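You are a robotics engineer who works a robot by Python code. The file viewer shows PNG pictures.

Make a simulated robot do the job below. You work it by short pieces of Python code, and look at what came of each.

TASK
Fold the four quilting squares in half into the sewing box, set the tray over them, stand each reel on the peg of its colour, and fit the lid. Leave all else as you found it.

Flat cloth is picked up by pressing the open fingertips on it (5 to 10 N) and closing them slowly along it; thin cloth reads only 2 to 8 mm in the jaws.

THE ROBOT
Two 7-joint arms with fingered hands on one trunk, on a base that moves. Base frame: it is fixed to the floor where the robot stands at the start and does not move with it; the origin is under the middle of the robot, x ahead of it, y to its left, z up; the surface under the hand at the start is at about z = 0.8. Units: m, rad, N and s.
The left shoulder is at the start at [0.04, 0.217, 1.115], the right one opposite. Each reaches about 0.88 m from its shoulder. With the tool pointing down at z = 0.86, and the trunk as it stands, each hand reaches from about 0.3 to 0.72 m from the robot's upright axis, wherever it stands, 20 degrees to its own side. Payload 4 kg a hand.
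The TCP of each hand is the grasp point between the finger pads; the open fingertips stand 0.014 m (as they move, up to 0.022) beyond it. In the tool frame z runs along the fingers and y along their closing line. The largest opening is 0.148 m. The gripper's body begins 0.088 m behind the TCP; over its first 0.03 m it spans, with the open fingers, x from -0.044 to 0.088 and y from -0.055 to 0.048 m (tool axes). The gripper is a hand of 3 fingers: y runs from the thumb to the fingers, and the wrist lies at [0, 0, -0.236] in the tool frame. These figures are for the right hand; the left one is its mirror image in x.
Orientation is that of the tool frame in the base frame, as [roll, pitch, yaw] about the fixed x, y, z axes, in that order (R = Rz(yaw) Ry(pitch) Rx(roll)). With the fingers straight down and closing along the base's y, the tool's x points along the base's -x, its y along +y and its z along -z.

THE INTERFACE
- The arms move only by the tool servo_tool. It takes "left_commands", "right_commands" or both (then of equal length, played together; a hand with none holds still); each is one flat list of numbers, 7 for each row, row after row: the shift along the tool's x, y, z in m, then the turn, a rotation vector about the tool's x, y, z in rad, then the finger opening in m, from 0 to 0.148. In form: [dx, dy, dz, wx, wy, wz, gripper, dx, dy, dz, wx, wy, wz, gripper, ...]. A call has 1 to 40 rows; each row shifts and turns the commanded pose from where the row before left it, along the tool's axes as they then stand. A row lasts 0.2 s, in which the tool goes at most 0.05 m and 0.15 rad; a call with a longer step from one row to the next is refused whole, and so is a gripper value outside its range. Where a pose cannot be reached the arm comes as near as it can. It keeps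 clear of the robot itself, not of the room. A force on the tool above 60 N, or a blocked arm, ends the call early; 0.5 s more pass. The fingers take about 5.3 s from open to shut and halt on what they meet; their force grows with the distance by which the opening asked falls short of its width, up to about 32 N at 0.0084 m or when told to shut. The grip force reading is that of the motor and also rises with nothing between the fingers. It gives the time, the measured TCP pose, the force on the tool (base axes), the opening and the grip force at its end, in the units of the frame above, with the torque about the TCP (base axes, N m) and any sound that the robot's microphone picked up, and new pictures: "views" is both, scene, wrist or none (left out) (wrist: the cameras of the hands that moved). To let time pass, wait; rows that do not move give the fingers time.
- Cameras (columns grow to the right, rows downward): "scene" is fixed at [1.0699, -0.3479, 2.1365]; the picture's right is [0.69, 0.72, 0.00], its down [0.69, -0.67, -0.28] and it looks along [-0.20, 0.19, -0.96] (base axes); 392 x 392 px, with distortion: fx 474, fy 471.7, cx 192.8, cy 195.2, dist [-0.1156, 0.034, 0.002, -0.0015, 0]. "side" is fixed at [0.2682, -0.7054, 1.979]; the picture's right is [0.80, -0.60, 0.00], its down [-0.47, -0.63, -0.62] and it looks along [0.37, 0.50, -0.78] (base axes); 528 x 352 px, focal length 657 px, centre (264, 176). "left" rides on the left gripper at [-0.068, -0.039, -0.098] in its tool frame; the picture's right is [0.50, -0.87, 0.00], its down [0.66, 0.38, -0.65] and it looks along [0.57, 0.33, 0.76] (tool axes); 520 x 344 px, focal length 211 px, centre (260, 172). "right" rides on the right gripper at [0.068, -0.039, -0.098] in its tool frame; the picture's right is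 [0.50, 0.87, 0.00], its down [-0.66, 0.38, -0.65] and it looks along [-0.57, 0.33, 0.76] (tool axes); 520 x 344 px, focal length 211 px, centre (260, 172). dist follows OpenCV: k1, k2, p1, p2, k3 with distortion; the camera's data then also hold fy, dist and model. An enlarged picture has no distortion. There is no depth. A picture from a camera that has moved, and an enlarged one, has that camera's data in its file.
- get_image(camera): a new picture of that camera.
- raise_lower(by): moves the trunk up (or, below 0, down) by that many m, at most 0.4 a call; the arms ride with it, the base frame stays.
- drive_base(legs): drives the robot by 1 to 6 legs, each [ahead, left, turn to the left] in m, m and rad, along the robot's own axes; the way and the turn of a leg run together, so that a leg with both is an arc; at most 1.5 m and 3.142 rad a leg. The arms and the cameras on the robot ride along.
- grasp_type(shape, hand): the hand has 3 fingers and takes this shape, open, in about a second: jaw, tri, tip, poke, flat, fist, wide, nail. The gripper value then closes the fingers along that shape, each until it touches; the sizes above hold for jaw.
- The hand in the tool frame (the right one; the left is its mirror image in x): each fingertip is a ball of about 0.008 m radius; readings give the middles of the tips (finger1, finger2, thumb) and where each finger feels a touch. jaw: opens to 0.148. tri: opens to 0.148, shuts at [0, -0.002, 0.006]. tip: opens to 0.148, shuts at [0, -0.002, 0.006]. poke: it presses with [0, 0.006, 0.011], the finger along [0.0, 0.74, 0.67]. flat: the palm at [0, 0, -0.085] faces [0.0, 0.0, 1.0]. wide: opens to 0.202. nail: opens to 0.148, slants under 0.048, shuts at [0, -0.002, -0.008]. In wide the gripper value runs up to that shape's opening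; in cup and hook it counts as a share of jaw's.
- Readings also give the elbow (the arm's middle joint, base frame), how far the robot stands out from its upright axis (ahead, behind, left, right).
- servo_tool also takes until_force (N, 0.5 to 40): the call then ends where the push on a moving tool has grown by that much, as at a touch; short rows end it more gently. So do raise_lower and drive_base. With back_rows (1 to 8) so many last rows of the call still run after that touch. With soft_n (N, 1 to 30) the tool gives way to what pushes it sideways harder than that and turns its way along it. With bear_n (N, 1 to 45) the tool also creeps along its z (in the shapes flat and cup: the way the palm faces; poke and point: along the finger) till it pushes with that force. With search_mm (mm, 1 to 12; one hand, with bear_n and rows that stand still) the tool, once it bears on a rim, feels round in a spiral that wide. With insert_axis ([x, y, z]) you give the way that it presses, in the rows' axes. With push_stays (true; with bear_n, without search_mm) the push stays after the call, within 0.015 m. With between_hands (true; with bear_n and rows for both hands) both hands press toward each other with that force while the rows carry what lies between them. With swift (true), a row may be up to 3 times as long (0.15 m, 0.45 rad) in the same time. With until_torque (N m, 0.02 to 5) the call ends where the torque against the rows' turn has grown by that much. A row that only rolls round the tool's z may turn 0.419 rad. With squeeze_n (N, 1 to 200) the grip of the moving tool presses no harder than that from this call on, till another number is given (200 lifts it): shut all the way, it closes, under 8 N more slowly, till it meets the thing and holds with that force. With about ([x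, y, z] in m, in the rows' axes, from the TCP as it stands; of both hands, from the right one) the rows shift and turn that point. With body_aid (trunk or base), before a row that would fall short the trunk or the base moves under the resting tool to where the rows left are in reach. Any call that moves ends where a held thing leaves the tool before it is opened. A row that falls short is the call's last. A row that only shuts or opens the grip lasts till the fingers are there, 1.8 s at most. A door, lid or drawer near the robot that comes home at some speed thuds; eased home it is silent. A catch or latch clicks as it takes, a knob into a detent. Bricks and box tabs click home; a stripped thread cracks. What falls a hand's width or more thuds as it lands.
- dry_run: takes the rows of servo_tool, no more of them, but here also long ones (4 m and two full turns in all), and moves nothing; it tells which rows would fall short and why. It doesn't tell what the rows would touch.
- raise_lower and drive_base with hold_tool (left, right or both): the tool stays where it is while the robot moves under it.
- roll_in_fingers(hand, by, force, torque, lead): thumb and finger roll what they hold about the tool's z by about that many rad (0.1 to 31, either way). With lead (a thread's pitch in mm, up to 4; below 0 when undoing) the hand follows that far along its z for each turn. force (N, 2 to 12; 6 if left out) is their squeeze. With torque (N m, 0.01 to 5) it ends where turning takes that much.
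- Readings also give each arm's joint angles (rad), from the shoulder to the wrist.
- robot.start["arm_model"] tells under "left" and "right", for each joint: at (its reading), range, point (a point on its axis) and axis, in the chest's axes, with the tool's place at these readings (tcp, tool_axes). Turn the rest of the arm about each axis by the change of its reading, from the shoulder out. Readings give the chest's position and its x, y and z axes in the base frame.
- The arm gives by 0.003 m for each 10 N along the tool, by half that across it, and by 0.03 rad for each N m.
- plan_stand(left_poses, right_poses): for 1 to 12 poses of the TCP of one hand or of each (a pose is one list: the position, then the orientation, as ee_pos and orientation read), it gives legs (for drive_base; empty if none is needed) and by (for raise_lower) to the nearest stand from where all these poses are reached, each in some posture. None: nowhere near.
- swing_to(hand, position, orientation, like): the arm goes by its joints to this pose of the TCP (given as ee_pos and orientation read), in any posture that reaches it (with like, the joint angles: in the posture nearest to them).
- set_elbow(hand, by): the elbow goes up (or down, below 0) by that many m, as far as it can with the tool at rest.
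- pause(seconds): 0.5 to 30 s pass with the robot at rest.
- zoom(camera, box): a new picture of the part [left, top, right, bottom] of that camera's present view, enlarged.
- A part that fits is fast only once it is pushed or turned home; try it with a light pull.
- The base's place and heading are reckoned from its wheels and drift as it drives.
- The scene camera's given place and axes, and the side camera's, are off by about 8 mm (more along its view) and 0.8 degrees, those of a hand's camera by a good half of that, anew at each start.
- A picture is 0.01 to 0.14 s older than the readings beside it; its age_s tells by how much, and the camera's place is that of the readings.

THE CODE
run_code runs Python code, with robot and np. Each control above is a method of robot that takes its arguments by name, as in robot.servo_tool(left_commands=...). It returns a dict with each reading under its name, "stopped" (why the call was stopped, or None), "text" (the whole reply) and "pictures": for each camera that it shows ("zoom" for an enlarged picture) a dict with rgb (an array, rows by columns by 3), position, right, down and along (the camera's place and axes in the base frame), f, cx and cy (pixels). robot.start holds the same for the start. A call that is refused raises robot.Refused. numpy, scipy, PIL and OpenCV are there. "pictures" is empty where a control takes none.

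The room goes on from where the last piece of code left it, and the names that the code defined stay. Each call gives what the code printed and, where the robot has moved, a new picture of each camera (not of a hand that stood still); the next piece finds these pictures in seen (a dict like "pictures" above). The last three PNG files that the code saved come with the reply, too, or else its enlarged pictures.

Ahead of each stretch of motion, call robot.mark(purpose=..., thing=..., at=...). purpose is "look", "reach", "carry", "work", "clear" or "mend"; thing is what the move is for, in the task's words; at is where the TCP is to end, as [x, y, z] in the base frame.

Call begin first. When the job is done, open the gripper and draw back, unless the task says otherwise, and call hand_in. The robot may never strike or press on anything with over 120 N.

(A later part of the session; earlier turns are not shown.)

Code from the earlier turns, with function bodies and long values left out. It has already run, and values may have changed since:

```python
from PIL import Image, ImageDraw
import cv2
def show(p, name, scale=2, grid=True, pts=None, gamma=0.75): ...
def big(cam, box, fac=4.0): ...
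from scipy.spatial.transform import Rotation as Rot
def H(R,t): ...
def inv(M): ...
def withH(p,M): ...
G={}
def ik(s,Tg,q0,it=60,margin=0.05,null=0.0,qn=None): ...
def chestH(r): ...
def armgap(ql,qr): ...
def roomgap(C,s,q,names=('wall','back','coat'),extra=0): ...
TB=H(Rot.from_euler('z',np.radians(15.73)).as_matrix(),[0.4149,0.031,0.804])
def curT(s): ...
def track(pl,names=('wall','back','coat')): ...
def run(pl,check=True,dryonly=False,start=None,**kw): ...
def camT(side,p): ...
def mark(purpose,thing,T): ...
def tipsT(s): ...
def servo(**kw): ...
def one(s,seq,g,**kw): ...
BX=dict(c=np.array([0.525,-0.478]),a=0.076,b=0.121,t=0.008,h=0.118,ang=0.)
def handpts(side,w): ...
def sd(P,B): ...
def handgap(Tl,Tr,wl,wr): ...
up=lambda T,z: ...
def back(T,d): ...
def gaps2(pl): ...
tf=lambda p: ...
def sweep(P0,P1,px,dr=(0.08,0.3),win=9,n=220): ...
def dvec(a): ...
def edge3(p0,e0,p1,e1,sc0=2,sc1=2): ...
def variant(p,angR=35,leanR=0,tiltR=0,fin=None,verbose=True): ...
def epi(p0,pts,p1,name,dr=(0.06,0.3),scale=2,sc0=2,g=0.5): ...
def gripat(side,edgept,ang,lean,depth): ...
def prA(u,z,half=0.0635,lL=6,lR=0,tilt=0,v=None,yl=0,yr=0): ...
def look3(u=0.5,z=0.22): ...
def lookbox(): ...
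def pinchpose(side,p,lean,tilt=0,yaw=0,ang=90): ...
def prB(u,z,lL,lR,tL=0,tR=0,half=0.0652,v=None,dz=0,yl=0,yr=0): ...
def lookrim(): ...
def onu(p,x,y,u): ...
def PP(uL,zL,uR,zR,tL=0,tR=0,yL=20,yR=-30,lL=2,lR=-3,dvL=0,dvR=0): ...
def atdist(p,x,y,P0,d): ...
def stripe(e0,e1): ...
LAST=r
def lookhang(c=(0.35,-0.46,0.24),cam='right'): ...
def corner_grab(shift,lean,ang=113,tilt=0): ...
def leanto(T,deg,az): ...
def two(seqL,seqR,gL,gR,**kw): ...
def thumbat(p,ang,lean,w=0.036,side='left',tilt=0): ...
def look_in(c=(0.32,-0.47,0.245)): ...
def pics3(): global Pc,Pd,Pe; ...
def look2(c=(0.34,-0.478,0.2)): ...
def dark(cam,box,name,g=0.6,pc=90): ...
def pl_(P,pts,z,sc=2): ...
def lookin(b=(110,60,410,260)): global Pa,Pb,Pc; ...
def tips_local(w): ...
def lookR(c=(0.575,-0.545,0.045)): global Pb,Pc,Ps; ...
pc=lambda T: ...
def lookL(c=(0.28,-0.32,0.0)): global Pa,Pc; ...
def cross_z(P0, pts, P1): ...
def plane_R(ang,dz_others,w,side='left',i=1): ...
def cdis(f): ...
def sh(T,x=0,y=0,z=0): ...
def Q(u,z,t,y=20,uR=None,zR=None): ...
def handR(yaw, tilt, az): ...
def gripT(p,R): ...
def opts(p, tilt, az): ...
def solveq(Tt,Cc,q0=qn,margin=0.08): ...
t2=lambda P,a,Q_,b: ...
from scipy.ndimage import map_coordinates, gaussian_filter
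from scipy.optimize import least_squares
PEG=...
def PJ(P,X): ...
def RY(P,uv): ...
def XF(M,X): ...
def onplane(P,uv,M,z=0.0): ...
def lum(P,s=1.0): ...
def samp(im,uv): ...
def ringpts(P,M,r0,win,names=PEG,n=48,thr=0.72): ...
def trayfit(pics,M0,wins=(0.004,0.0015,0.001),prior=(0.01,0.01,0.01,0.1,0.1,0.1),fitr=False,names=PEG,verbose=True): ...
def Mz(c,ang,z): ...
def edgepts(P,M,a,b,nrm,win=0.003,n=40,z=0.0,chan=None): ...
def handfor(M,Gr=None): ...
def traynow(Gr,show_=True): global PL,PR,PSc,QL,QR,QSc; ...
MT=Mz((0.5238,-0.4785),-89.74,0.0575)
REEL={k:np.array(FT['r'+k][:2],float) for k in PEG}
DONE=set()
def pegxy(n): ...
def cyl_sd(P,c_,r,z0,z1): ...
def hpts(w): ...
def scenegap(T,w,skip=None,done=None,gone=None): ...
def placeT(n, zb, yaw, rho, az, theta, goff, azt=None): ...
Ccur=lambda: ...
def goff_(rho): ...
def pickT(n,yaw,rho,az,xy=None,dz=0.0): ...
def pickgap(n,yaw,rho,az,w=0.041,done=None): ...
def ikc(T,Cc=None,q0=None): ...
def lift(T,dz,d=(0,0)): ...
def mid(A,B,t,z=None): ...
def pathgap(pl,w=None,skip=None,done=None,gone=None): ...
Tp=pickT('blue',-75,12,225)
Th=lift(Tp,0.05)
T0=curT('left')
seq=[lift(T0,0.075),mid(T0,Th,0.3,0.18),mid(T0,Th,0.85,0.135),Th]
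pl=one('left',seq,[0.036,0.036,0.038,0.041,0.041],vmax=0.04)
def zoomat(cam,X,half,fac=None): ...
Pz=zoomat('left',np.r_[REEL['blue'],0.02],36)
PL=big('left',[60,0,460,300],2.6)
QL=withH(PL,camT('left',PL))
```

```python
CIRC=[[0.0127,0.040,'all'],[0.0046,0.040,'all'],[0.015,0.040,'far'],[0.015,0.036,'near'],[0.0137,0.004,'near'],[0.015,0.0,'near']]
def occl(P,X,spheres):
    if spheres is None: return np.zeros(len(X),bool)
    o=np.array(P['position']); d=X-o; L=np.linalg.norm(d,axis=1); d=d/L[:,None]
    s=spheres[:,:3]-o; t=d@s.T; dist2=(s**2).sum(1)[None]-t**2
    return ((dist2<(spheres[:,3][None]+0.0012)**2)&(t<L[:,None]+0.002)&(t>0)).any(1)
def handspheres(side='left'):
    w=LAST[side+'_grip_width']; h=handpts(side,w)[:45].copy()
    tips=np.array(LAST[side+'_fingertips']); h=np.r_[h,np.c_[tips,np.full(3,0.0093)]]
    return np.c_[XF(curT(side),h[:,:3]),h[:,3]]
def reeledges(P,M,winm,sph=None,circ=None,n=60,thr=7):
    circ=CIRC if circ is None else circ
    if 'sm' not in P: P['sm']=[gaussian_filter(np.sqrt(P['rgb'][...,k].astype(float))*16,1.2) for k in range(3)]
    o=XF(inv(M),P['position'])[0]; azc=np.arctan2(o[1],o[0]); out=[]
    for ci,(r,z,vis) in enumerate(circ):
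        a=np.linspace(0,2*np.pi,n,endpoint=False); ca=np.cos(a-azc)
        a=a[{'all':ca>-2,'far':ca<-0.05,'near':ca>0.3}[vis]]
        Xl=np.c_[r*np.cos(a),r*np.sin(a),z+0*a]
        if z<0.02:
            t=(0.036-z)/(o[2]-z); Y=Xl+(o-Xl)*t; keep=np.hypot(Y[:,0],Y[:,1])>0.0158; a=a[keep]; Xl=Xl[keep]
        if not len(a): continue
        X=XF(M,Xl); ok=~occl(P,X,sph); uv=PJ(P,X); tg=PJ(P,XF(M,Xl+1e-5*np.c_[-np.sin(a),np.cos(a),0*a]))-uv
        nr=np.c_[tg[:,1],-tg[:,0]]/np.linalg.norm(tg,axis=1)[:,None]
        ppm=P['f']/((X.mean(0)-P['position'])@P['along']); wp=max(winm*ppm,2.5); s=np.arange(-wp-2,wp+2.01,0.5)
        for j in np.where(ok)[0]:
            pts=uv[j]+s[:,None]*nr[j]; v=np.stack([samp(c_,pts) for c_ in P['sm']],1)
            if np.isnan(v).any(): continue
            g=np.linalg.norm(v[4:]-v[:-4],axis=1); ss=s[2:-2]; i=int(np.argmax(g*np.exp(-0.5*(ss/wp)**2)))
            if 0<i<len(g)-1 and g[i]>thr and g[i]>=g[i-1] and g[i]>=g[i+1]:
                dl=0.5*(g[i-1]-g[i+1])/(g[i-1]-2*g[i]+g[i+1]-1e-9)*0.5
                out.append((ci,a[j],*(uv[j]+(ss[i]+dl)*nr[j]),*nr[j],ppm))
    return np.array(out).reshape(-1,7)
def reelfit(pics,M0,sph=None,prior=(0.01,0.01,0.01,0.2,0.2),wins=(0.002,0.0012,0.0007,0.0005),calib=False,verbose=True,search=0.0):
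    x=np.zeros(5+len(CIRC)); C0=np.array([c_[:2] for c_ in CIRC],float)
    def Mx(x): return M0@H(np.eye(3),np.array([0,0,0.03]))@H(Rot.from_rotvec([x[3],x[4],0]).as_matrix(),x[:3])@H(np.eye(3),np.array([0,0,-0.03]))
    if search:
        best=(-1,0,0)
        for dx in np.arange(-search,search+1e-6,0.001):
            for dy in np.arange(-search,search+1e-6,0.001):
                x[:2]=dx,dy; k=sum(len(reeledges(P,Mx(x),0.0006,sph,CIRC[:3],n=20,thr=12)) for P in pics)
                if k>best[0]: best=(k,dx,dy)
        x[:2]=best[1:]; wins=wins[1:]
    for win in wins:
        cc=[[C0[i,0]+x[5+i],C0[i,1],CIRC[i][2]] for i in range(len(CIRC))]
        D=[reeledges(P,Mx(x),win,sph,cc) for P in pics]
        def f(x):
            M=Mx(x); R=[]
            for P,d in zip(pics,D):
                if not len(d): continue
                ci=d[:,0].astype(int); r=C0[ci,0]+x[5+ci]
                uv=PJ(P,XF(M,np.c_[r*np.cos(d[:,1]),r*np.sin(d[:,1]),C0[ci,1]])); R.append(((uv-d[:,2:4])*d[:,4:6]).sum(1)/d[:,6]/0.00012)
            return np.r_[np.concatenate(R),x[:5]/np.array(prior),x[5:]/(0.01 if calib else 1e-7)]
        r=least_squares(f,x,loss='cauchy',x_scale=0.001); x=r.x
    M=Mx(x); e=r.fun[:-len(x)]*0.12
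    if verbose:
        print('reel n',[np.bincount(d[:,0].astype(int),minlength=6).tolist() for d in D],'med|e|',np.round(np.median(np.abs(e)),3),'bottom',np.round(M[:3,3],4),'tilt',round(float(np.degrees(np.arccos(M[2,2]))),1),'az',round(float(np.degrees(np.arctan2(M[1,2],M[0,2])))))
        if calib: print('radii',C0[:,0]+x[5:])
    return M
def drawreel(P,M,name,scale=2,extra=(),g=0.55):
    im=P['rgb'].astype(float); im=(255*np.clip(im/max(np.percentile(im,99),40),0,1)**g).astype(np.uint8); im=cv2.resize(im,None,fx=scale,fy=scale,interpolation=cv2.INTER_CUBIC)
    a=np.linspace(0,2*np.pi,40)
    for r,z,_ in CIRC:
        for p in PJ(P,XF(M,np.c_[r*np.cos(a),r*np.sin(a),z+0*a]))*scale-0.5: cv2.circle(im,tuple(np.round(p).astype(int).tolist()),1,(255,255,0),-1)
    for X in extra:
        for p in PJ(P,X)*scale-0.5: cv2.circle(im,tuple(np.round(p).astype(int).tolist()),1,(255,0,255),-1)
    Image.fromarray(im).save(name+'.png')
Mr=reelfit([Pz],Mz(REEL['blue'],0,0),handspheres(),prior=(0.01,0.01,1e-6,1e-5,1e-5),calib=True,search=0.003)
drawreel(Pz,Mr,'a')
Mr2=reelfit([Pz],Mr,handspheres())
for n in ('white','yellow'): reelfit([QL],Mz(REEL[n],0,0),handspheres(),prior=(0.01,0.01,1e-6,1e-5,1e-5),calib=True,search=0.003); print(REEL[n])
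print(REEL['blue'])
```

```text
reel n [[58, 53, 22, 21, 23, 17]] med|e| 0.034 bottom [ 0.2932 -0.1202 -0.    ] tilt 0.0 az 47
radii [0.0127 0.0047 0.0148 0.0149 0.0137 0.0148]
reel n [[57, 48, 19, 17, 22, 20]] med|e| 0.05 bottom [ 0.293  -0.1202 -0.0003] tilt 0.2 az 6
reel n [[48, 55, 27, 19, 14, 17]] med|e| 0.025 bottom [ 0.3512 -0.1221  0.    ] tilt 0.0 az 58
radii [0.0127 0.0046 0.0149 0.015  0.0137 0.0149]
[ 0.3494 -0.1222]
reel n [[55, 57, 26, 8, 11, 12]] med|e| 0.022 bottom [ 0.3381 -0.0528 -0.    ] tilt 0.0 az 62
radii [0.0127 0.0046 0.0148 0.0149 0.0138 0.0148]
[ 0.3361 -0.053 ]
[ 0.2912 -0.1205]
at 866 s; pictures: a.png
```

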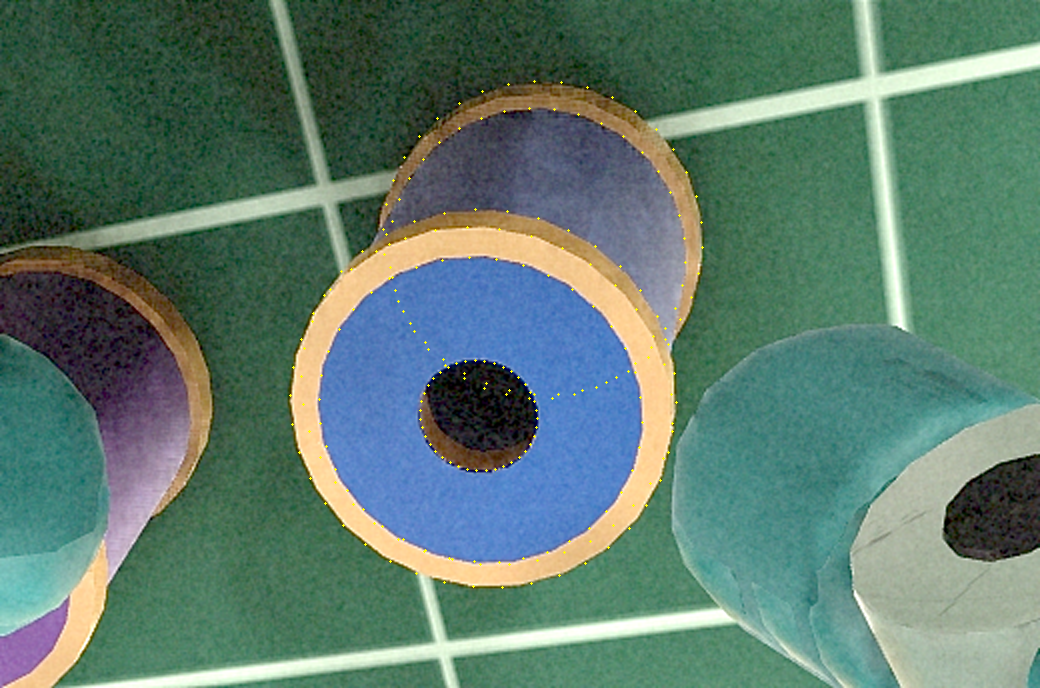

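```python
for i in (2,3,5): CIRC[i][0]=0.01487
Tp=pickT('blue',-75,12,225,xy=Mr[:2,3])
pl=one('left',[Tp],0.041,vmax=0.016)
run(pl)
r=servo(left_commands=[0,0,0,0,0,0,0.0]*2,squeeze_n=8)
print(r['left_fingertips'],tipsT('left'))
Pz=zoomat('left',Mr[:3,3]+[0,0,0.025],48)
Mr1=reelfit([Pz],Mr,handspheres(),search=0.002); drawreel(Pz,Mr1,'a')
```

```text
6 rows
t 867.2 stopped: None | robot [0.8848, -0.801, 1.099]
  left pos [ 0.7439 -0.0119  0.8376] F [0.0, 0.4, 1.1] T [-0.1, 0.03, 0.01] w 0.0418 gf 0.1 q [1.607, 0.833, -1.852, 0.899, -1.787, 1.381, -2.475] elb [0.607, -0.313, 1.117]
  >> left joints allow a turn about the tool's z of: [0.524, -5.585]
  >> stops so far: 1
t 868.6 stopped: None | robot [0.8848, -0.801, 1.099]
  left pos [ 0.7438 -0.0119  0.8374] F [0.3, 0.4, 1.2] T [-0.09, 0.09, 0.03] w 0.028 gf 8.2 q [1.607, 0.833, -1.852, 0.899, -1.787, 1.382, -2.475] elb [0.607, -0.313, 1.117]
  >> left_touch: [[-0.0121, 0.0056, 0.0037], [0.0144, 0.0078, 0.0063], [0.0016, -0.0151, 0.0047]]
  >> left joints allow a turn about the tool's z of: [0.524, -5.585]
  >> stops so far: 1
[[-0.0173, 0.009, 0.0049], [0.0195, 0.0115, 0.0045], [-0.0005, -0.0202, 0.0059]] [[ 0.308  -0.1074  0.0362]
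 [ 0.2722 -0.114   0.0301]
 [ 0.2999 -0.1393  0.029 ]]
reel n [[53, 53, 24, 14, 17, 17]] med|e| 0.031 bottom [ 0.2944 -0.1197  0.0007] tilt 3.2 az -129
at 869 s; pictures: scene, left, side, a.png
```

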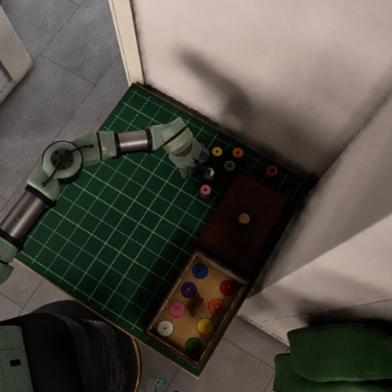

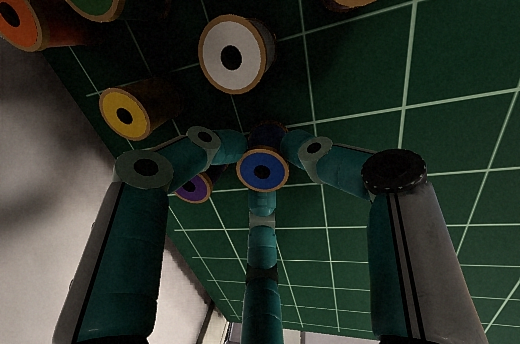

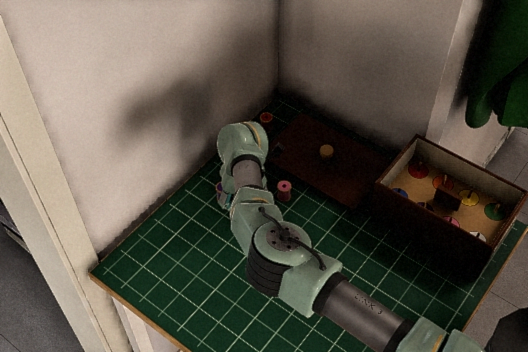

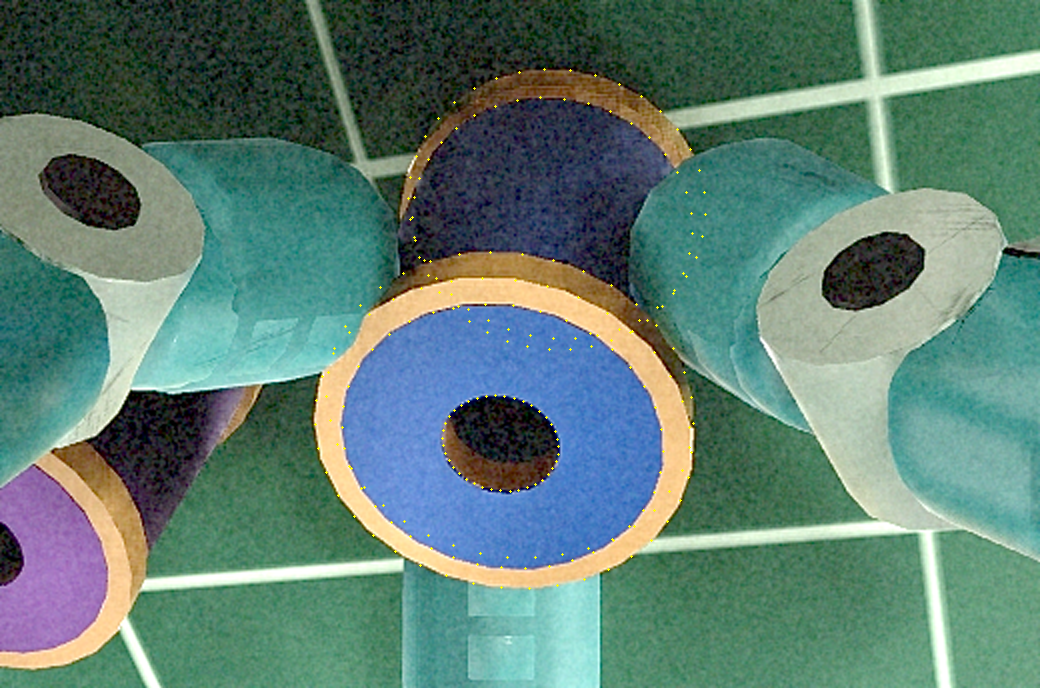

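```python
def axisvec(theta,az): return np.array([np.sin(np.radians(theta))*np.cos(np.radians(az)),np.sin(np.radians(theta))*np.sin(np.radians(az)),np.cos(np.radians(theta))])
def hand_reel(Gr,R0,pb,axis):
    a0=R0@Gr[:3,2]; v=np.cross(a0,axis); s=np.linalg.norm(v)
    R=(Rot.from_rotvec(v/max(s,1e-12)*np.arctan2(s,a0@axis)).as_matrix())@R0
    return H(R,np.array(pb)-R@Gr[:3,3])
def onpeg(Gr,R0,xy,zb,theta,azt):
    ax=axisvec(theta,azt); zp=min(max((zb+0.080)/2,0.06),0.083) if zb<0.086 else zb
    piv=np.r_[xy,zp]; return hand_reel(Gr,R0,piv+ax*(zb-zp),ax)
def reelgap(T,Gr,skip):
    a=np.linspace(0,2*np.pi,12,endpoint=False); X=np.concatenate([np.c_[0.015*np.cos(a),0.015*np.sin(a),z+0*a] for z in (0,0.02,0.04)]); P=XF(T@Gr,X); out={}
    for n in PEG:
        if n==skip: continue
        if n in DONE: out['R'+n]=cyl_sd(P,pegxy(n),0.016,0.0575,0.0975).min()
        else: out['r'+n]=cyl_sd(P,REEL[n],0.015,0,0.04).min(); out['p'+n]=cyl_sd(P,pegxy(n),0.003,0.0575,0.086).min()
    out['handle']=sd(XF(inv(MT),P),(np.array([-0.028,-0.006,0]),np.array([0.028,0.006,0.04]))).min()
    out['knob']=cyl_sd(P,(0.508,-0.191),0.016,0,0.04).min(); out['lid']=sd(P,(np.array([0.423,-0.321,0]),np.array([0.592,-0.061,0.017]))).min()
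    Q_=P-np.r_[BX['c'],0]; a_,b_,t_,h_=BX['a'],BX['b'],0.008,0.118
    for k,B in {'+u':([a_,-b_-t_,0],[a_+t_,b_+t_,h_]),'-u':([-a_-t_,-b_-t_,0],[-a_,b_+t_,h_]),'+v':([-a_-t_,b_,0],[a_+t_,b_+t_,h_]),'-v':([-a_-t_,-b_-t_,0],[a_+t_,-b_,h_])}.items(): out[k]=sd(Q_,(np.array(B[0]),np.array(B[1]))).min()
    out['wall']=0.04-P[:,1].max()
    n=min(out,key=out.get); return round(float(out[n]),4),n
Gr=inv(curT('left'))@Mr1
R0=handR(15,12,315)
Th=onpeg(Gr,R0,pegxy('blue'),0.097,6,315); T0=curT('left')
seq=[lift(T0,0.06),mid(T0,Th,0.35,Th[2,3]+0.045),lift(mid(T0,Th,0.97),0,(0,0)),Th]
seq[2][2,3]=Th[2,3]+0.055
pl=one('left',seq,0,vmax=0.035,wmax=0.12)
t=run(pl,dryonly=True); print(pathgap(pl,0.028,'blue'),track(pl))
print([reelgap(inv(TB)@T,Gr,'blue') for T in pl['left'][0]])
```

```text
DRY 18 rows: every row is in reach
(0.0139, 'box-u') {'left': (array([ 1.8 ,  0.34, -1.83,  1.37, -2.15,  2.03, -0.25]), array([ 0.247, -0.421,  0.389]), {'wall': 0.128, 'back': 0.083, 'coat': 0.166})}
[(0.021, 'rpurple'), (0.021, 'rpurple'), (0.0321, 'rwhite'), (0.0485, 'rwhite'), (0.0639, 'rpink'), (0.0801, 'rpink'), (0.0932, 'rpink'), (0.1029, 'rpink'), (0.1047, '-u'), (0.0818, '-u'), (0.0599, '-u'), (0.0414, '-u'), (0.0303, '-u'), (0.0299, '+v'), (0.0292, '+v'), (0.018, '+v'), (0.0153, '+v'), (0.0165, '-u')]
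at 869 s; pictures: scene, side
```

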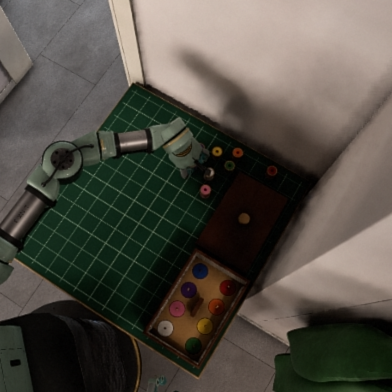

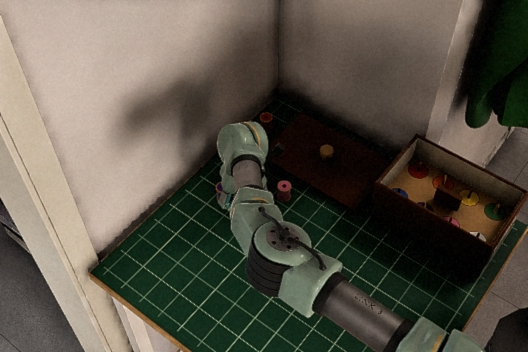

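```python
mark('carry','blue reel',onpeg(Gr,R0,pegxy('blue'),0.071,6,315))
run(pl)
def measure(n,Gr,names=None):
    global QL,Pz
    PL=big('left',[110,20,430,260],3.0); QL=withH(PL,camT('left',PL))
    M0=curT('left')@Gr
    Pz=zoomat('left',M0[:3,3]+M0[:3,2]*0.012,56)
    Mr=reelfit([Pz],M0,handspheres(),search=0.002)
    Mt_=trayfit([QL],MT,wins=(0.003,0.0015,0.001),prior=(0.004,0.004,0.001,0.005,0.005,0.01),names=[k for k in PEG if k not in DONE])
    xy=XF(Mt_,[*PEG[n],0])[0]; a=np.linspace(0,2*np.pi,30)
    ex=[np.c_[xy[0]+r*np.cos(a),xy[1]+r*np.sin(a),xy[2]+z+0*a] for r,z in ((0.003,0),(0.003,0.022),(0.001,0.028),(0.0216,0))]
    drawreel(Pz,Mr,'a',extra=ex); 
    im=QL['rgb'].astype(float); Image.fromarray((255*np.clip(im/max(np.percentile(im,98),40),0,1)**0.55).astype(np.uint8)).save('b.png')
    Gn=inv(curT('left'))@Mr
    print('peg',np.round(xy,4),'nominal',np.round(pegxy(n),4),'rel tilt',round(float(np.degrees(np.arccos(-Gn[2,2]))),1),'in hand',np.round(Gn[:3,3],4))
    return Gn,xy
Gr,pxy=measure('blue',Gr); print(LAST['left_fingertips'])
```

```text
18 rows
t 873.7 stopped: None | robot [0.8848, -0.801, 1.099]
  left pos [ 0.9988 -0.2203  0.9337] F [0.9, 1.0, 0.7] T [-0.17, 0.14, 0.05] w 0.0284 gf 7.7 q [1.805, 0.356, -1.815, 1.396, -2.175, 2.047, -0.25] elb [0.776, -0.313, 1.19]
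  >> left_touch: [[-0.0123, 0.0064, 0.004], [0.0146, 0.0075, 0.0055], [0.002, -0.0142, 0.0051]]
  >> left joints allow a turn about the tool's z of: [2.793, -3.665]
  >> stops so far: 1
reel n [[58, 53, 26, 14, 13, 16]] med|e| 0.026 bottom [ 0.4794 -0.3895  0.0969] tilt 5.7 az -44
n [177] med|e| mm 0.12 r 0.0216 pos [ 0.5243 -0.4782  0.0573] rpy [  0.05   0.01 -89.84]
peg [ 0.4801 -0.3883  0.0573] nominal [ 0.4794 -0.3887] rel tilt 9.5 in hand [ 0.0064 -0.0029  0.0358]
[[-0.016, 0.0091, 0.0051], [0.0195, 0.0098, 0.0046], [-0.0005, -0.0202, 0.0059]]
at 874 s; pictures: scene, left, side, a.png, b.png
```

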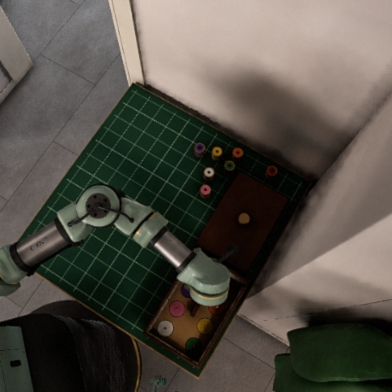

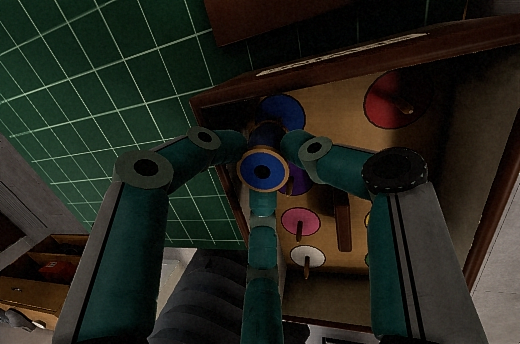

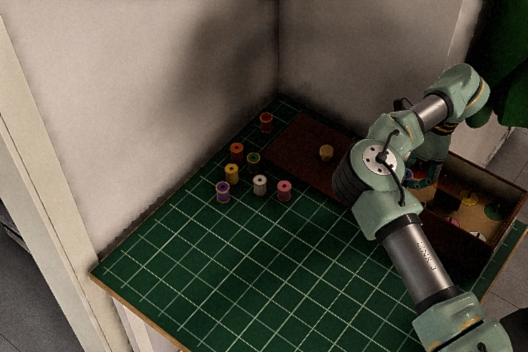

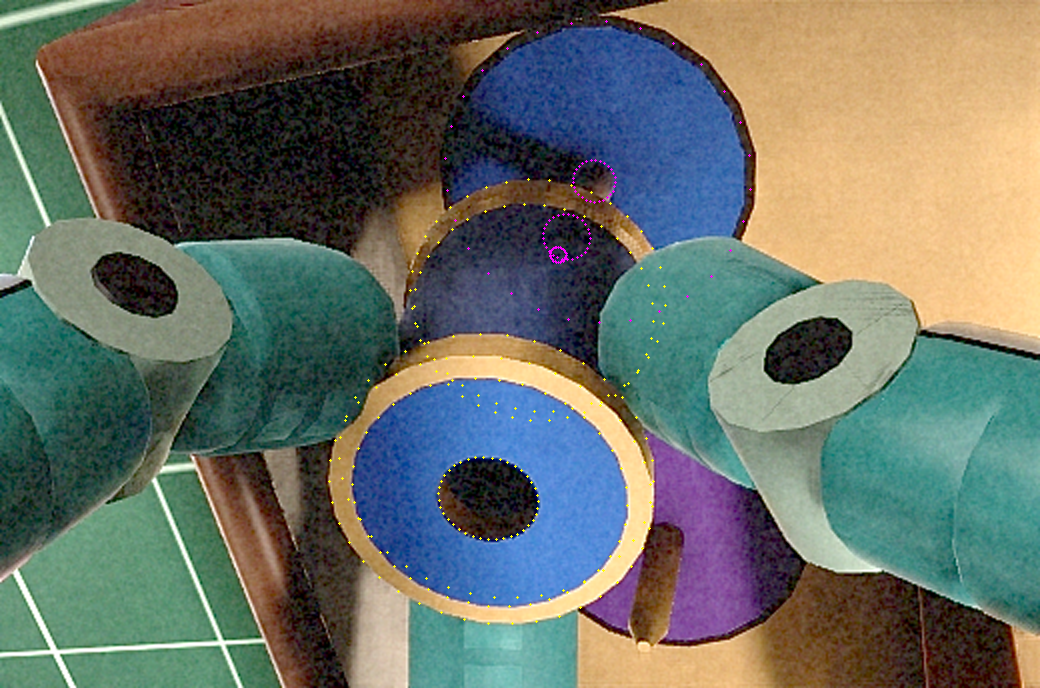

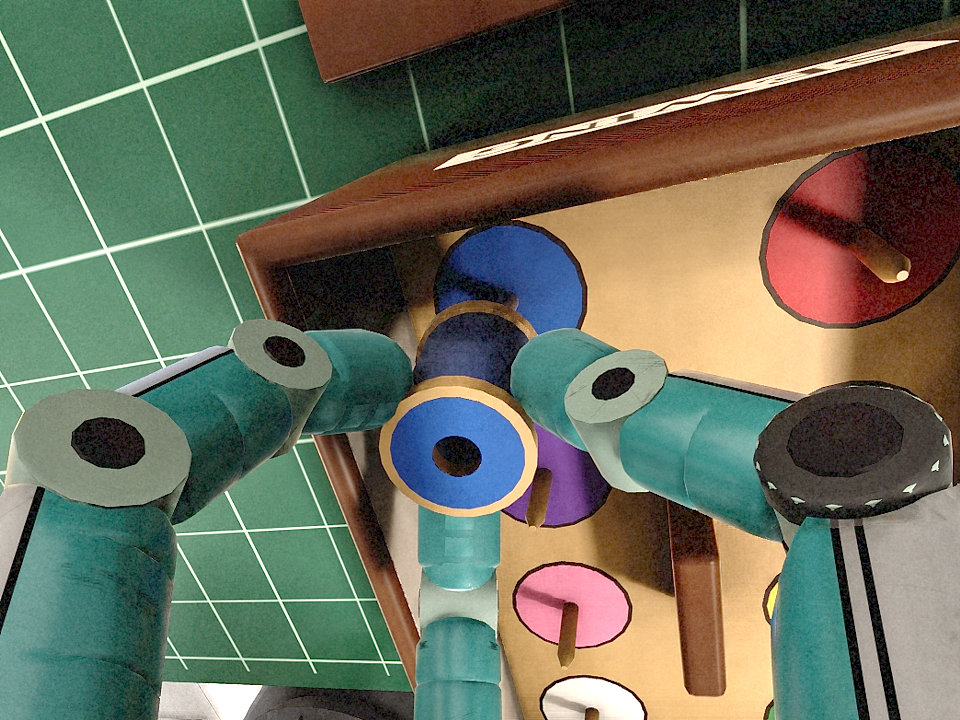

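```python
def bestdepth(n,Gr,R0,xy,thetas,azts,marg=0.003,w=0.034,minplay=0.0007):
    best=None
    for th in thetas:
        for az in (azts if th else [0]):
            lo=None
            for zb in np.arange(0.084,0.0574,-0.001):
                T=onpeg(Gr,R0,xy,zb,th,az); g=scenegap(T,w,skip=n)
                play=(0.0092*np.cos(np.radians(th))-0.006-max(0.080-zb,0)*np.sin(np.radians(th)))/2
                if g[0]<marg or play<minplay: break
                lo=(round(float(zb),4),th,az,g,round(play*1000,2))
            if lo and (best is None or (lo[0],-lo[4])<(best[0],-best[4])): best=lo
    return best
Rn=curT('left')[:3,:3]
for th in (5,6,7,8): print(bestdepth('blue',Gr,Rn,pxy[:2],[th],[300,315,330]))
```

```text
(0.076, 5, 300, (0.003, 'box+v'), np.float64(1.41))
(0.074, 6, 300, (0.003, 'box-u'), np.float64(1.26))
(0.073, 7, 300, (0.0033, 'box-u'), np.float64(1.14))
(0.071, 8, 300, (0.003, 'box-u'), np.float64(0.93))
at 874 s; pictures: none, as the robot has not moved
```

```python
def insert(n,Gr,xy,zb,th,az):
    Rn=curT('left')[:3,:3]
    seq=[onpeg(Gr,Rn,xy,0.091,th,az),onpeg(Gr,Rn,xy,0.082,th,az),onpeg(Gr,Rn,xy,zb,th,az)]
    pl=one('left',seq,0,vmax=0.005)
    r=run(pl,until_force=3)
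    print('err',np.round(curT('left')[:3,3]-seq[-1][:3,3],4))
    return r
insert('blue',Gr,pxy[:2],0.072,7.5,305)
Gr2,pxy2=measure('blue',Gr)
```

```text
7 rows
t 875.7 stopped: None | robot [0.8848, -0.801, 1.099]
  left pos [ 0.9994 -0.22    0.9084] F [0.9, 0.6, 0.8] T [-0.1, 0.12, 0.06] w 0.028 gf 7.9 q [1.763, 0.349, -1.831, 1.422, -2.217, 2.012, -0.188] elb [0.781, -0.311, 1.175]
  >> left_touch: [[-0.0114, 0.006, 0.004], [0.0149, 0.0064, 0.0054], [0.0025, -0.0149, 0.0045]]
  >> left joints allow a turn about the tool's z of: [2.793, -3.491]
  >> stops so far: 1
err [ 0.0001 -0.0002 -0.0004]
reel n [[56, 58, 28, 14, 5, 11]] med|e| 0.034 bottom [ 0.4798 -0.3885  0.0715] tilt 6.9 az -51
n [118] med|e| mm 0.129 r 0.0216 pos [ 0.5241 -0.4785  0.0573] rpy [ -0.09   0.09 -89.87]
peg [ 0.4799 -0.3886  0.0575] nominal [ 0.4794 -0.3887] rel tilt 10.1 in hand [ 0.0069 -0.0027  0.0358]
at 876 s; pictures: scene, left, side, a.png, b.png
```

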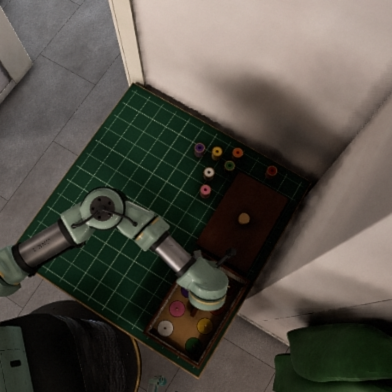

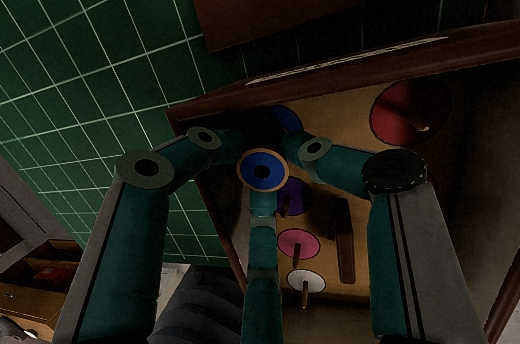

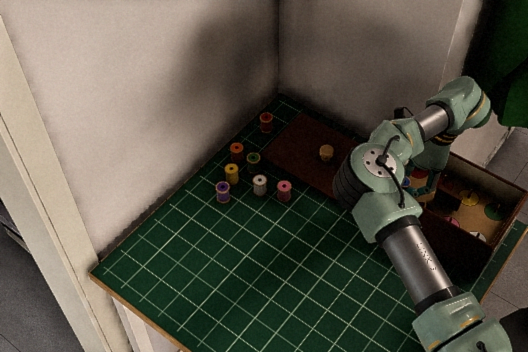

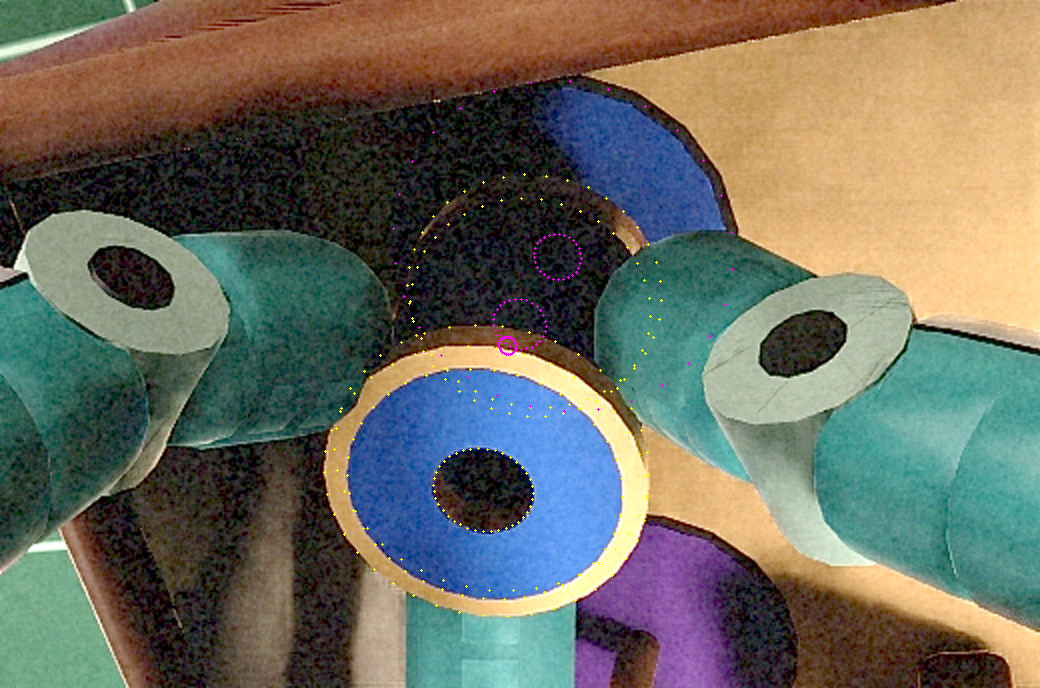

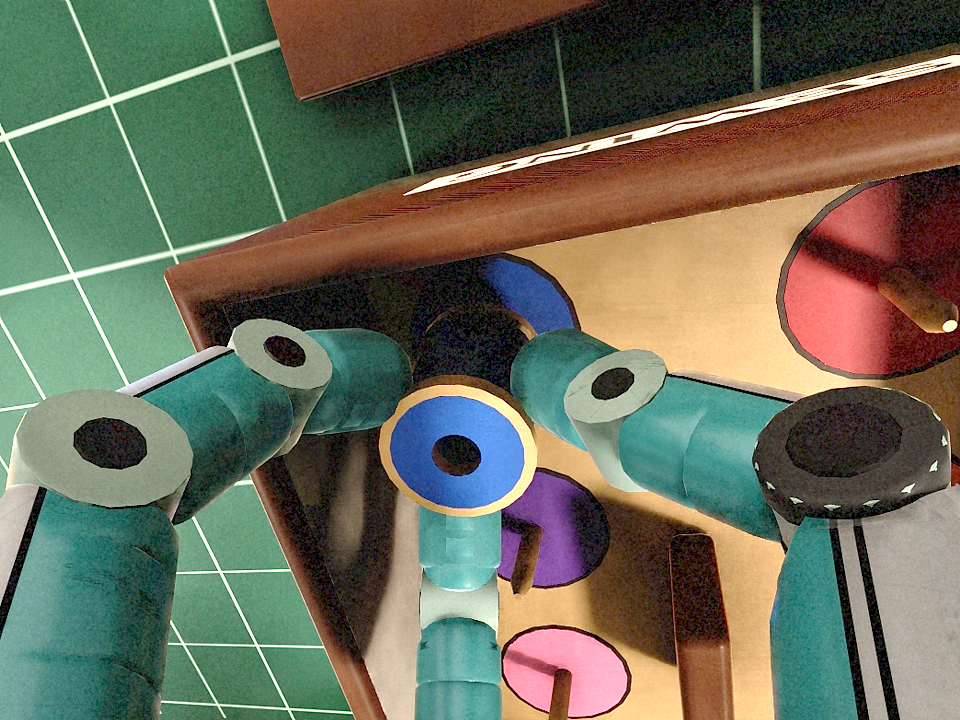

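```python
mark('clear','blue reel',lift(curT('left'),0.06))
r=servo(left_commands=[0,0,0,0,0,0,0.034]*2)
print([l for l in r['text'].split('\n') if 'sound' in l or 'hear' in l])
def seated(n):
    global Pz
    M0=Mz(pegxy(n),0,0.0575)
    Pz=zoomat('left',M0[:3,3]+[0,0,0.03],56)
    Mr=reelfit([Pz],M0,handspheres(),search=0.003); drawreel(Pz,Mr,'a')
    print(n,'off peg mm',np.round((Mr[:2,3]-pegxy(n))*1000,1),'z',round(Mr[2,3],4))
    return Mr
Ms=seated('blue')
```

```text
t 876.9 stopped: None | robot [0.8848, -0.801, 1.099]
  left pos [ 0.9997 -0.22    0.9084] F [0.8, 0.4, 1.2] T [-0.1, 0.1, 0.05] w 0.0349 gf 0.0 q [1.765, 0.347, -1.831, 1.421, -2.217, 2.012, -0.188] elb [0.781, -0.311, 1.175]
  >> left joints allow a turn about the tool's z of: [2.793, -3.491]
  >> stops so far: 1
[]
reel n [[49, 42, 21, 12, 15, 10]] med|e| 0.029 bottom [ 0.4801 -0.3878  0.0576] tilt 0.1 az 61
blue off peg mm [0.7 0.9] z 0.0576
at 877 s; pictures: scene, left, side, a.png
```

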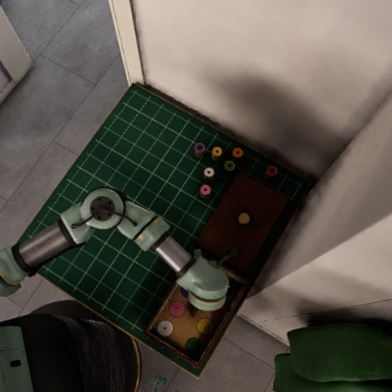

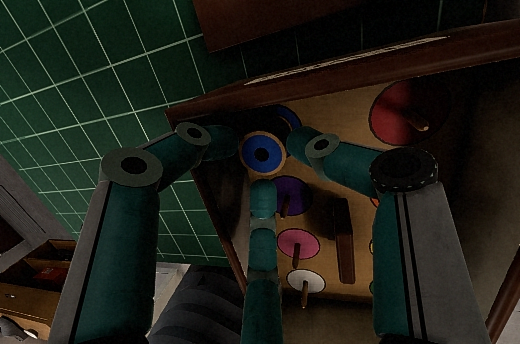

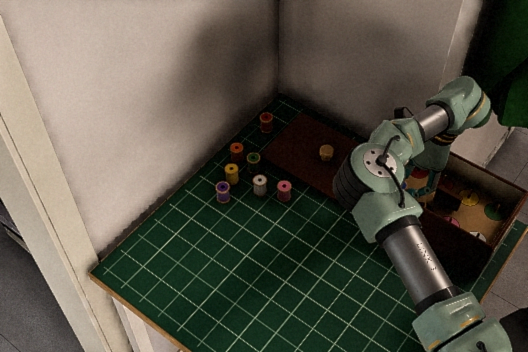

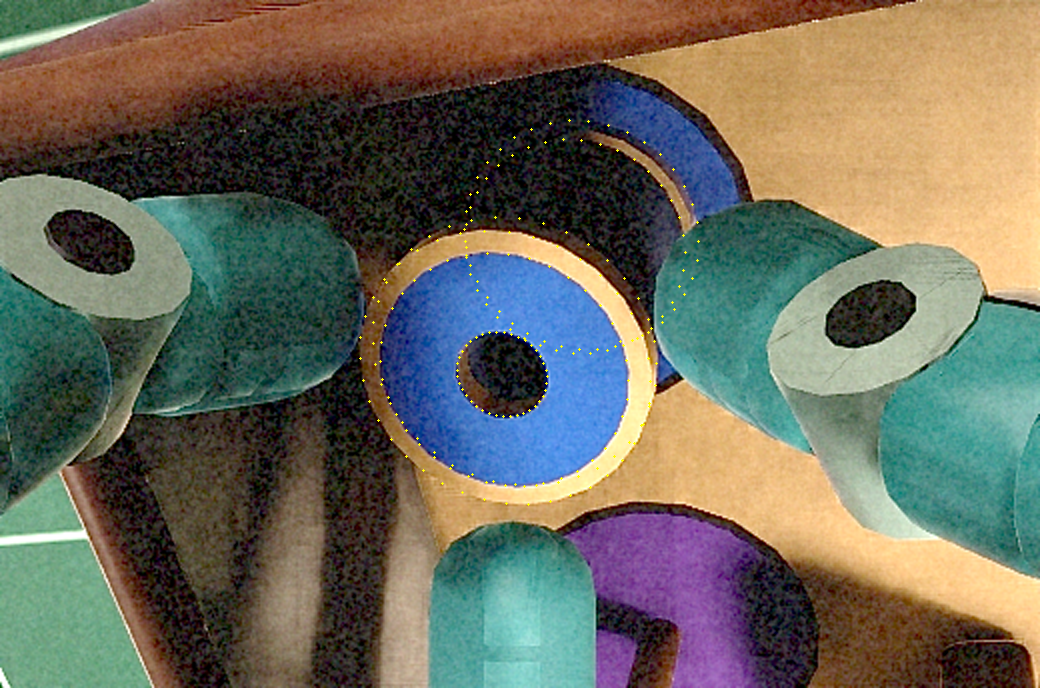

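```python
DONE.add('blue'); MT=Mz((0.5242,-0.4784),-89.85,0.0575)
def plan_reach(n,yaw,rho,az,off=(0.002,0),w=0.041,**kw):
    Tp=pickT(n,yaw,rho,az,xy=REEL[n]+np.array(off)); Th=lift(Tp,0.045); T0=curT('left'); w0=LAST['left_grip_width']
    T1=lift(T0,0.055,-0.4*0.055*T0[:2,2]/max(abs(T0[2,2]),0.5))
    seq=[T1,mid(T1,Th,0.35,0.175),mid(T1,Th,0.88,0.125),Th]
    pl=one('left',seq,[w0,w0,w0+0.002,w,w],**{'vmax':0.04,**kw})
    t=run(pl,dryonly=True); gs=[scenegap(inv(TB)@T,g) for T,g in zip(*pl['left'])]
    tr=track(pl); print('gaps',gs[:3],min(gs[3:]),'pick',pickgap(n,yaw,rho,az,w),tr['left'][0],tr['left'][2])
    return pl,Tp,t['text'].startswith('every') and min(gs)[0]>0.001 and min(gs[3:])[0]>0.008
def hoverfit(n):
    global Pz
    Pz=zoomat('left',np.r_[REEL[n],0.02],40)
    Mr=reelfit([Pz],Mz(REEL[n],0,0),handspheres(),prior=(0.01,0.01,0.0005,1e-4,1e-4),search=0.004); drawreel(Pz,Mr,'a')
    print('shift mm',np.round((Mr[:2,3]-REEL[n])*1000,1)); return Mr
pl,Tp,ok=plan_reach('white',-25,12,275)
if ok:
    mark('reach','white reel',Tp); run(pl); Mr=hoverfit('white')
```

```text
DRY 12 rows: every row is in reach
gaps [(0.0075, 'Rblue'), (0.0248, 'box-u'), (0.0305, 'box+v')] (0.0253, 'rwhite') pick (0.0112, 'rpink') [ 1.65  0.56 -1.86  0.63 -1.97  1.6  -1.66] {'wall': 0.118, 'back': 0.085, 'coat': 0.162}
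12 rows
t 880.6 stopped: None | robot [0.8848, -0.801, 1.099]
  left pos [0.8009 0.0022 0.8817] F [0.4, 0.8, 0.5] T [-0.13, 0.06, 0.03] w 0.0418 gf 0.1 q [1.669, 0.585, -1.892, 0.686, -1.953, 1.597, -1.621] elb [0.696, -0.3, 1.137]
  >> left joints allow a turn about the tool's z of: [1.396, -4.712]
  >> stops so far: 1
reel n [[56, 57, 25, 20, 18, 18]] med|e| 0.047 bottom [ 0.351  -0.1216 -0.0001] tilt 0.0 az 2
shift mm [1.6 0.6]
at 881 s; pictures: scene, left, side, a.png
```

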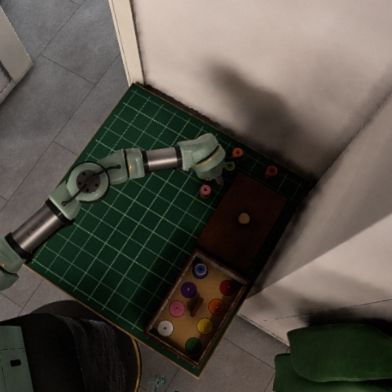

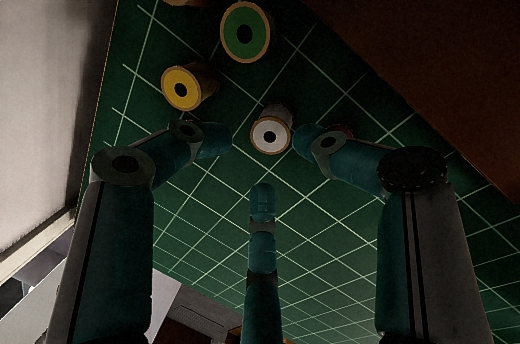

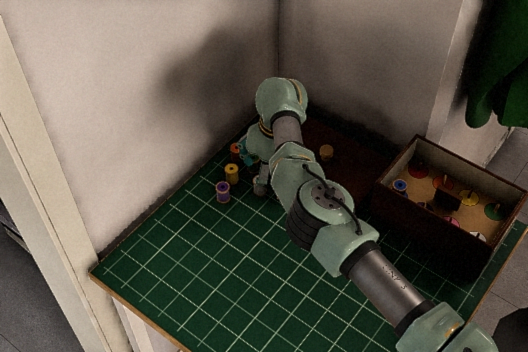

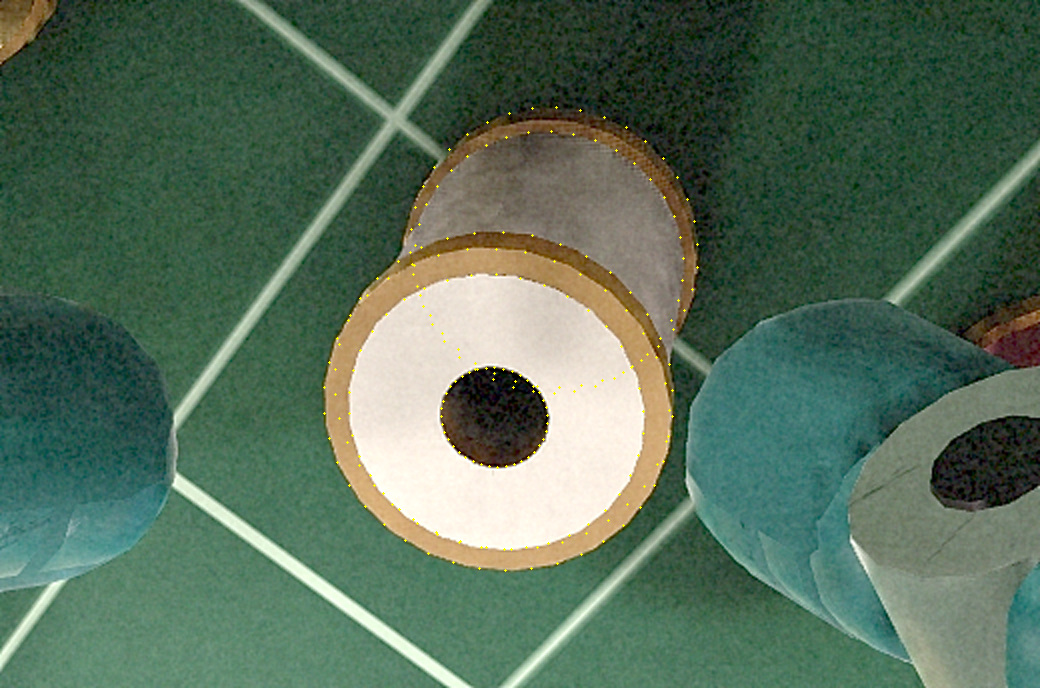

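```python
def grasp(n,Mr,yaw,rho,az,dz=0.0,w=0.041):
    global Pz
    Tp=pickT(n,yaw,rho,az,xy=Mr[:2,3],dz=dz)
    run(one('left',[Tp],w,vmax=0.016))
    r=servo(left_commands=[0,0,0,0,0,0,0.0]*2,squeeze_n=8)
    Pz=zoomat('left',Mr[:3,3]+[0,0,0.025],48)
    M1=reelfit([Pz],Mr,handspheres(),search=0.002); drawreel(Pz,M1,'c')
    ok=0.024<r['left_grip_width']<0.032 and r['left_gripper_force']>5 and M1[2,2]>np.cos(np.radians(8))
    return inv(curT('left'))@M1,ok
def plan_carry(n,Gr,R0,th,azt,**kw):
    Th=onpeg(Gr,R0,pegxy(n),0.097,th,azt); T0=curT('left')
    T1=lift(T0,0.06); zt=Th[2,3]+0.052
    seq=[T1,mid(T1,Th,0.35,zt-0.007),mid(T1,Th,0.97,zt+0.003),Th]
    pl=one('left',seq,0,**{'vmax':0.035,'wmax':0.13,**kw})
    t=run(pl,dryonly=True); Ts=[inv(TB)@T for T in pl['left'][0]]
    g1=min(scenegap(T,0.028,skip=n) for T in Ts); g2=min(reelgap(T,Gr,n) for T in Ts); g3=min(handgap(T,curT('right'),0.028,LAST['right_grip_width']) for T in Ts[-6:])
    tr=track(pl); print('hand',g1,'reel',g2,'other hand',g3,tr['left'][0],tr['left'][2],'arm gap',round(armgap(tr['left'][0],np.array(LAST['right_joint angles'])),3))
    return pl,Th,t['text'].startswith('every') and g1[0]>0.006 and g2[0]>0.008 and g3>0.02 and min(tr['left'][2].values())>0.012
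Gr,ok=grasp('white',Mr,-25,12,275,dz=-0.001)
if ok:
    pl,Th,ok=plan_carry('white',Gr,handR(105,12,45),7,45)
    if ok:
        mark('carry','white reel',lift(Th,-0.025)); run(pl); Gr,pxy=measure('white',Gr)
        for th in (6,7,8): print(bestdepth('white',Gr,curT('left')[:3,:3],pxy[:2],[th],[30,45,60]))
```

```text
5 rows
t 881.9 stopped: None | robot [0.8848, -0.801, 1.099]
  left pos [0.7997 0.0018 0.8363] F [0.6, 0.8, 0.5] T [-0.16, 0.11, 0.03] w 0.0418 gf 0.1 q [1.587, 0.59, -1.869, 0.696, -1.951, 1.499, -1.567] elb [0.694, -0.299, 1.112]
  >> left joints allow a turn about the tool's z of: [1.396, -4.712]
  >> stops so far: 1
t 883.4 stopped: None | robot [0.8848, -0.801, 1.099]
  left pos [0.7996 0.0017 0.8364] F [0.3, 0.8, 0.6] T [-0.17, 0.06, 0.02] w 0.0268 gf 7.5 q [1.587, 0.592, -1.869, 0.698, -1.951, 1.499, -1.567] elb [0.694, -0.299, 1.112]
  >> left_touch: [[-0.0118, 0.0061, 0.0041], [0.0141, 0.0068, 0.0059], [0.0013, -0.0152, 0.0065]]
  >> left joints allow a turn about the tool's z of: [1.396, -4.712]
  >> stops so far: 1
reel n [[58, 58, 22, 13, 16, 13]] med|e| 0.042 bottom [ 0.3512 -0.1207  0.0006] tilt 3.2 az -74
DRY 22 rows: every row is in reach
hand (0.0133, 'box-v') reel (0.0164, '-v') other hand 0.0722 [ 1.57  0.28 -1.42  1.56 -2.13  2.28  1.51] {'wall': 0.118, 'back': 0.093, 'coat': 0.163} arm gap 0.068
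22 rows
t 889.1 stopped: None | robot [0.8848, -0.801, 1.099]
  left pos [ 1.0486 -0.3884  0.9328] F [0.5, 0.4, 1.5] T [-0.01, 0.07, 0.0] w 0.0278 gf 7.6 q [1.545, 0.284, -1.379, 1.585, -2.187, 2.337, 1.496] elb [0.806, -0.312, 1.112]
  >> left_touch: [[-0.012, 0.0075, 0.0044], [0.0143, 0.0083, 0.0057], [0.0007, -0.0134, 0.0054]]
  >> left joints allow a turn about the tool's z of: [4.538, -1.92]
  >> stops so far: 1
reel n [[56, 59, 23, 17, 12, 18]] med|e| 0.037 bottom [ 0.4795 -0.57    0.0974] tilt 7.0 az 35
n [140] med|e| mm 0.095 r 0.0216 pos [ 0.5226 -0.4789  0.0582] rpy [ -0.25   0.19 -89.92]
peg [ 0.4787 -0.569   0.0581] nominal [ 0.4804 -0.5685] rel tilt 9.4 in hand [ 0.004  -0.0022  0.0352]
(0.075, 6, 30, (0.0031, 'box-v'), np.float64(1.31))
(0.073, 7, 45, (0.0031, 'box-u'), np.float64(1.14))
(0.072, 8, 30, (0.003, 'box-v'), np.float64(1.0))
at 889 s; pictures: scene, left, side, c.png, a.png, b.png
```

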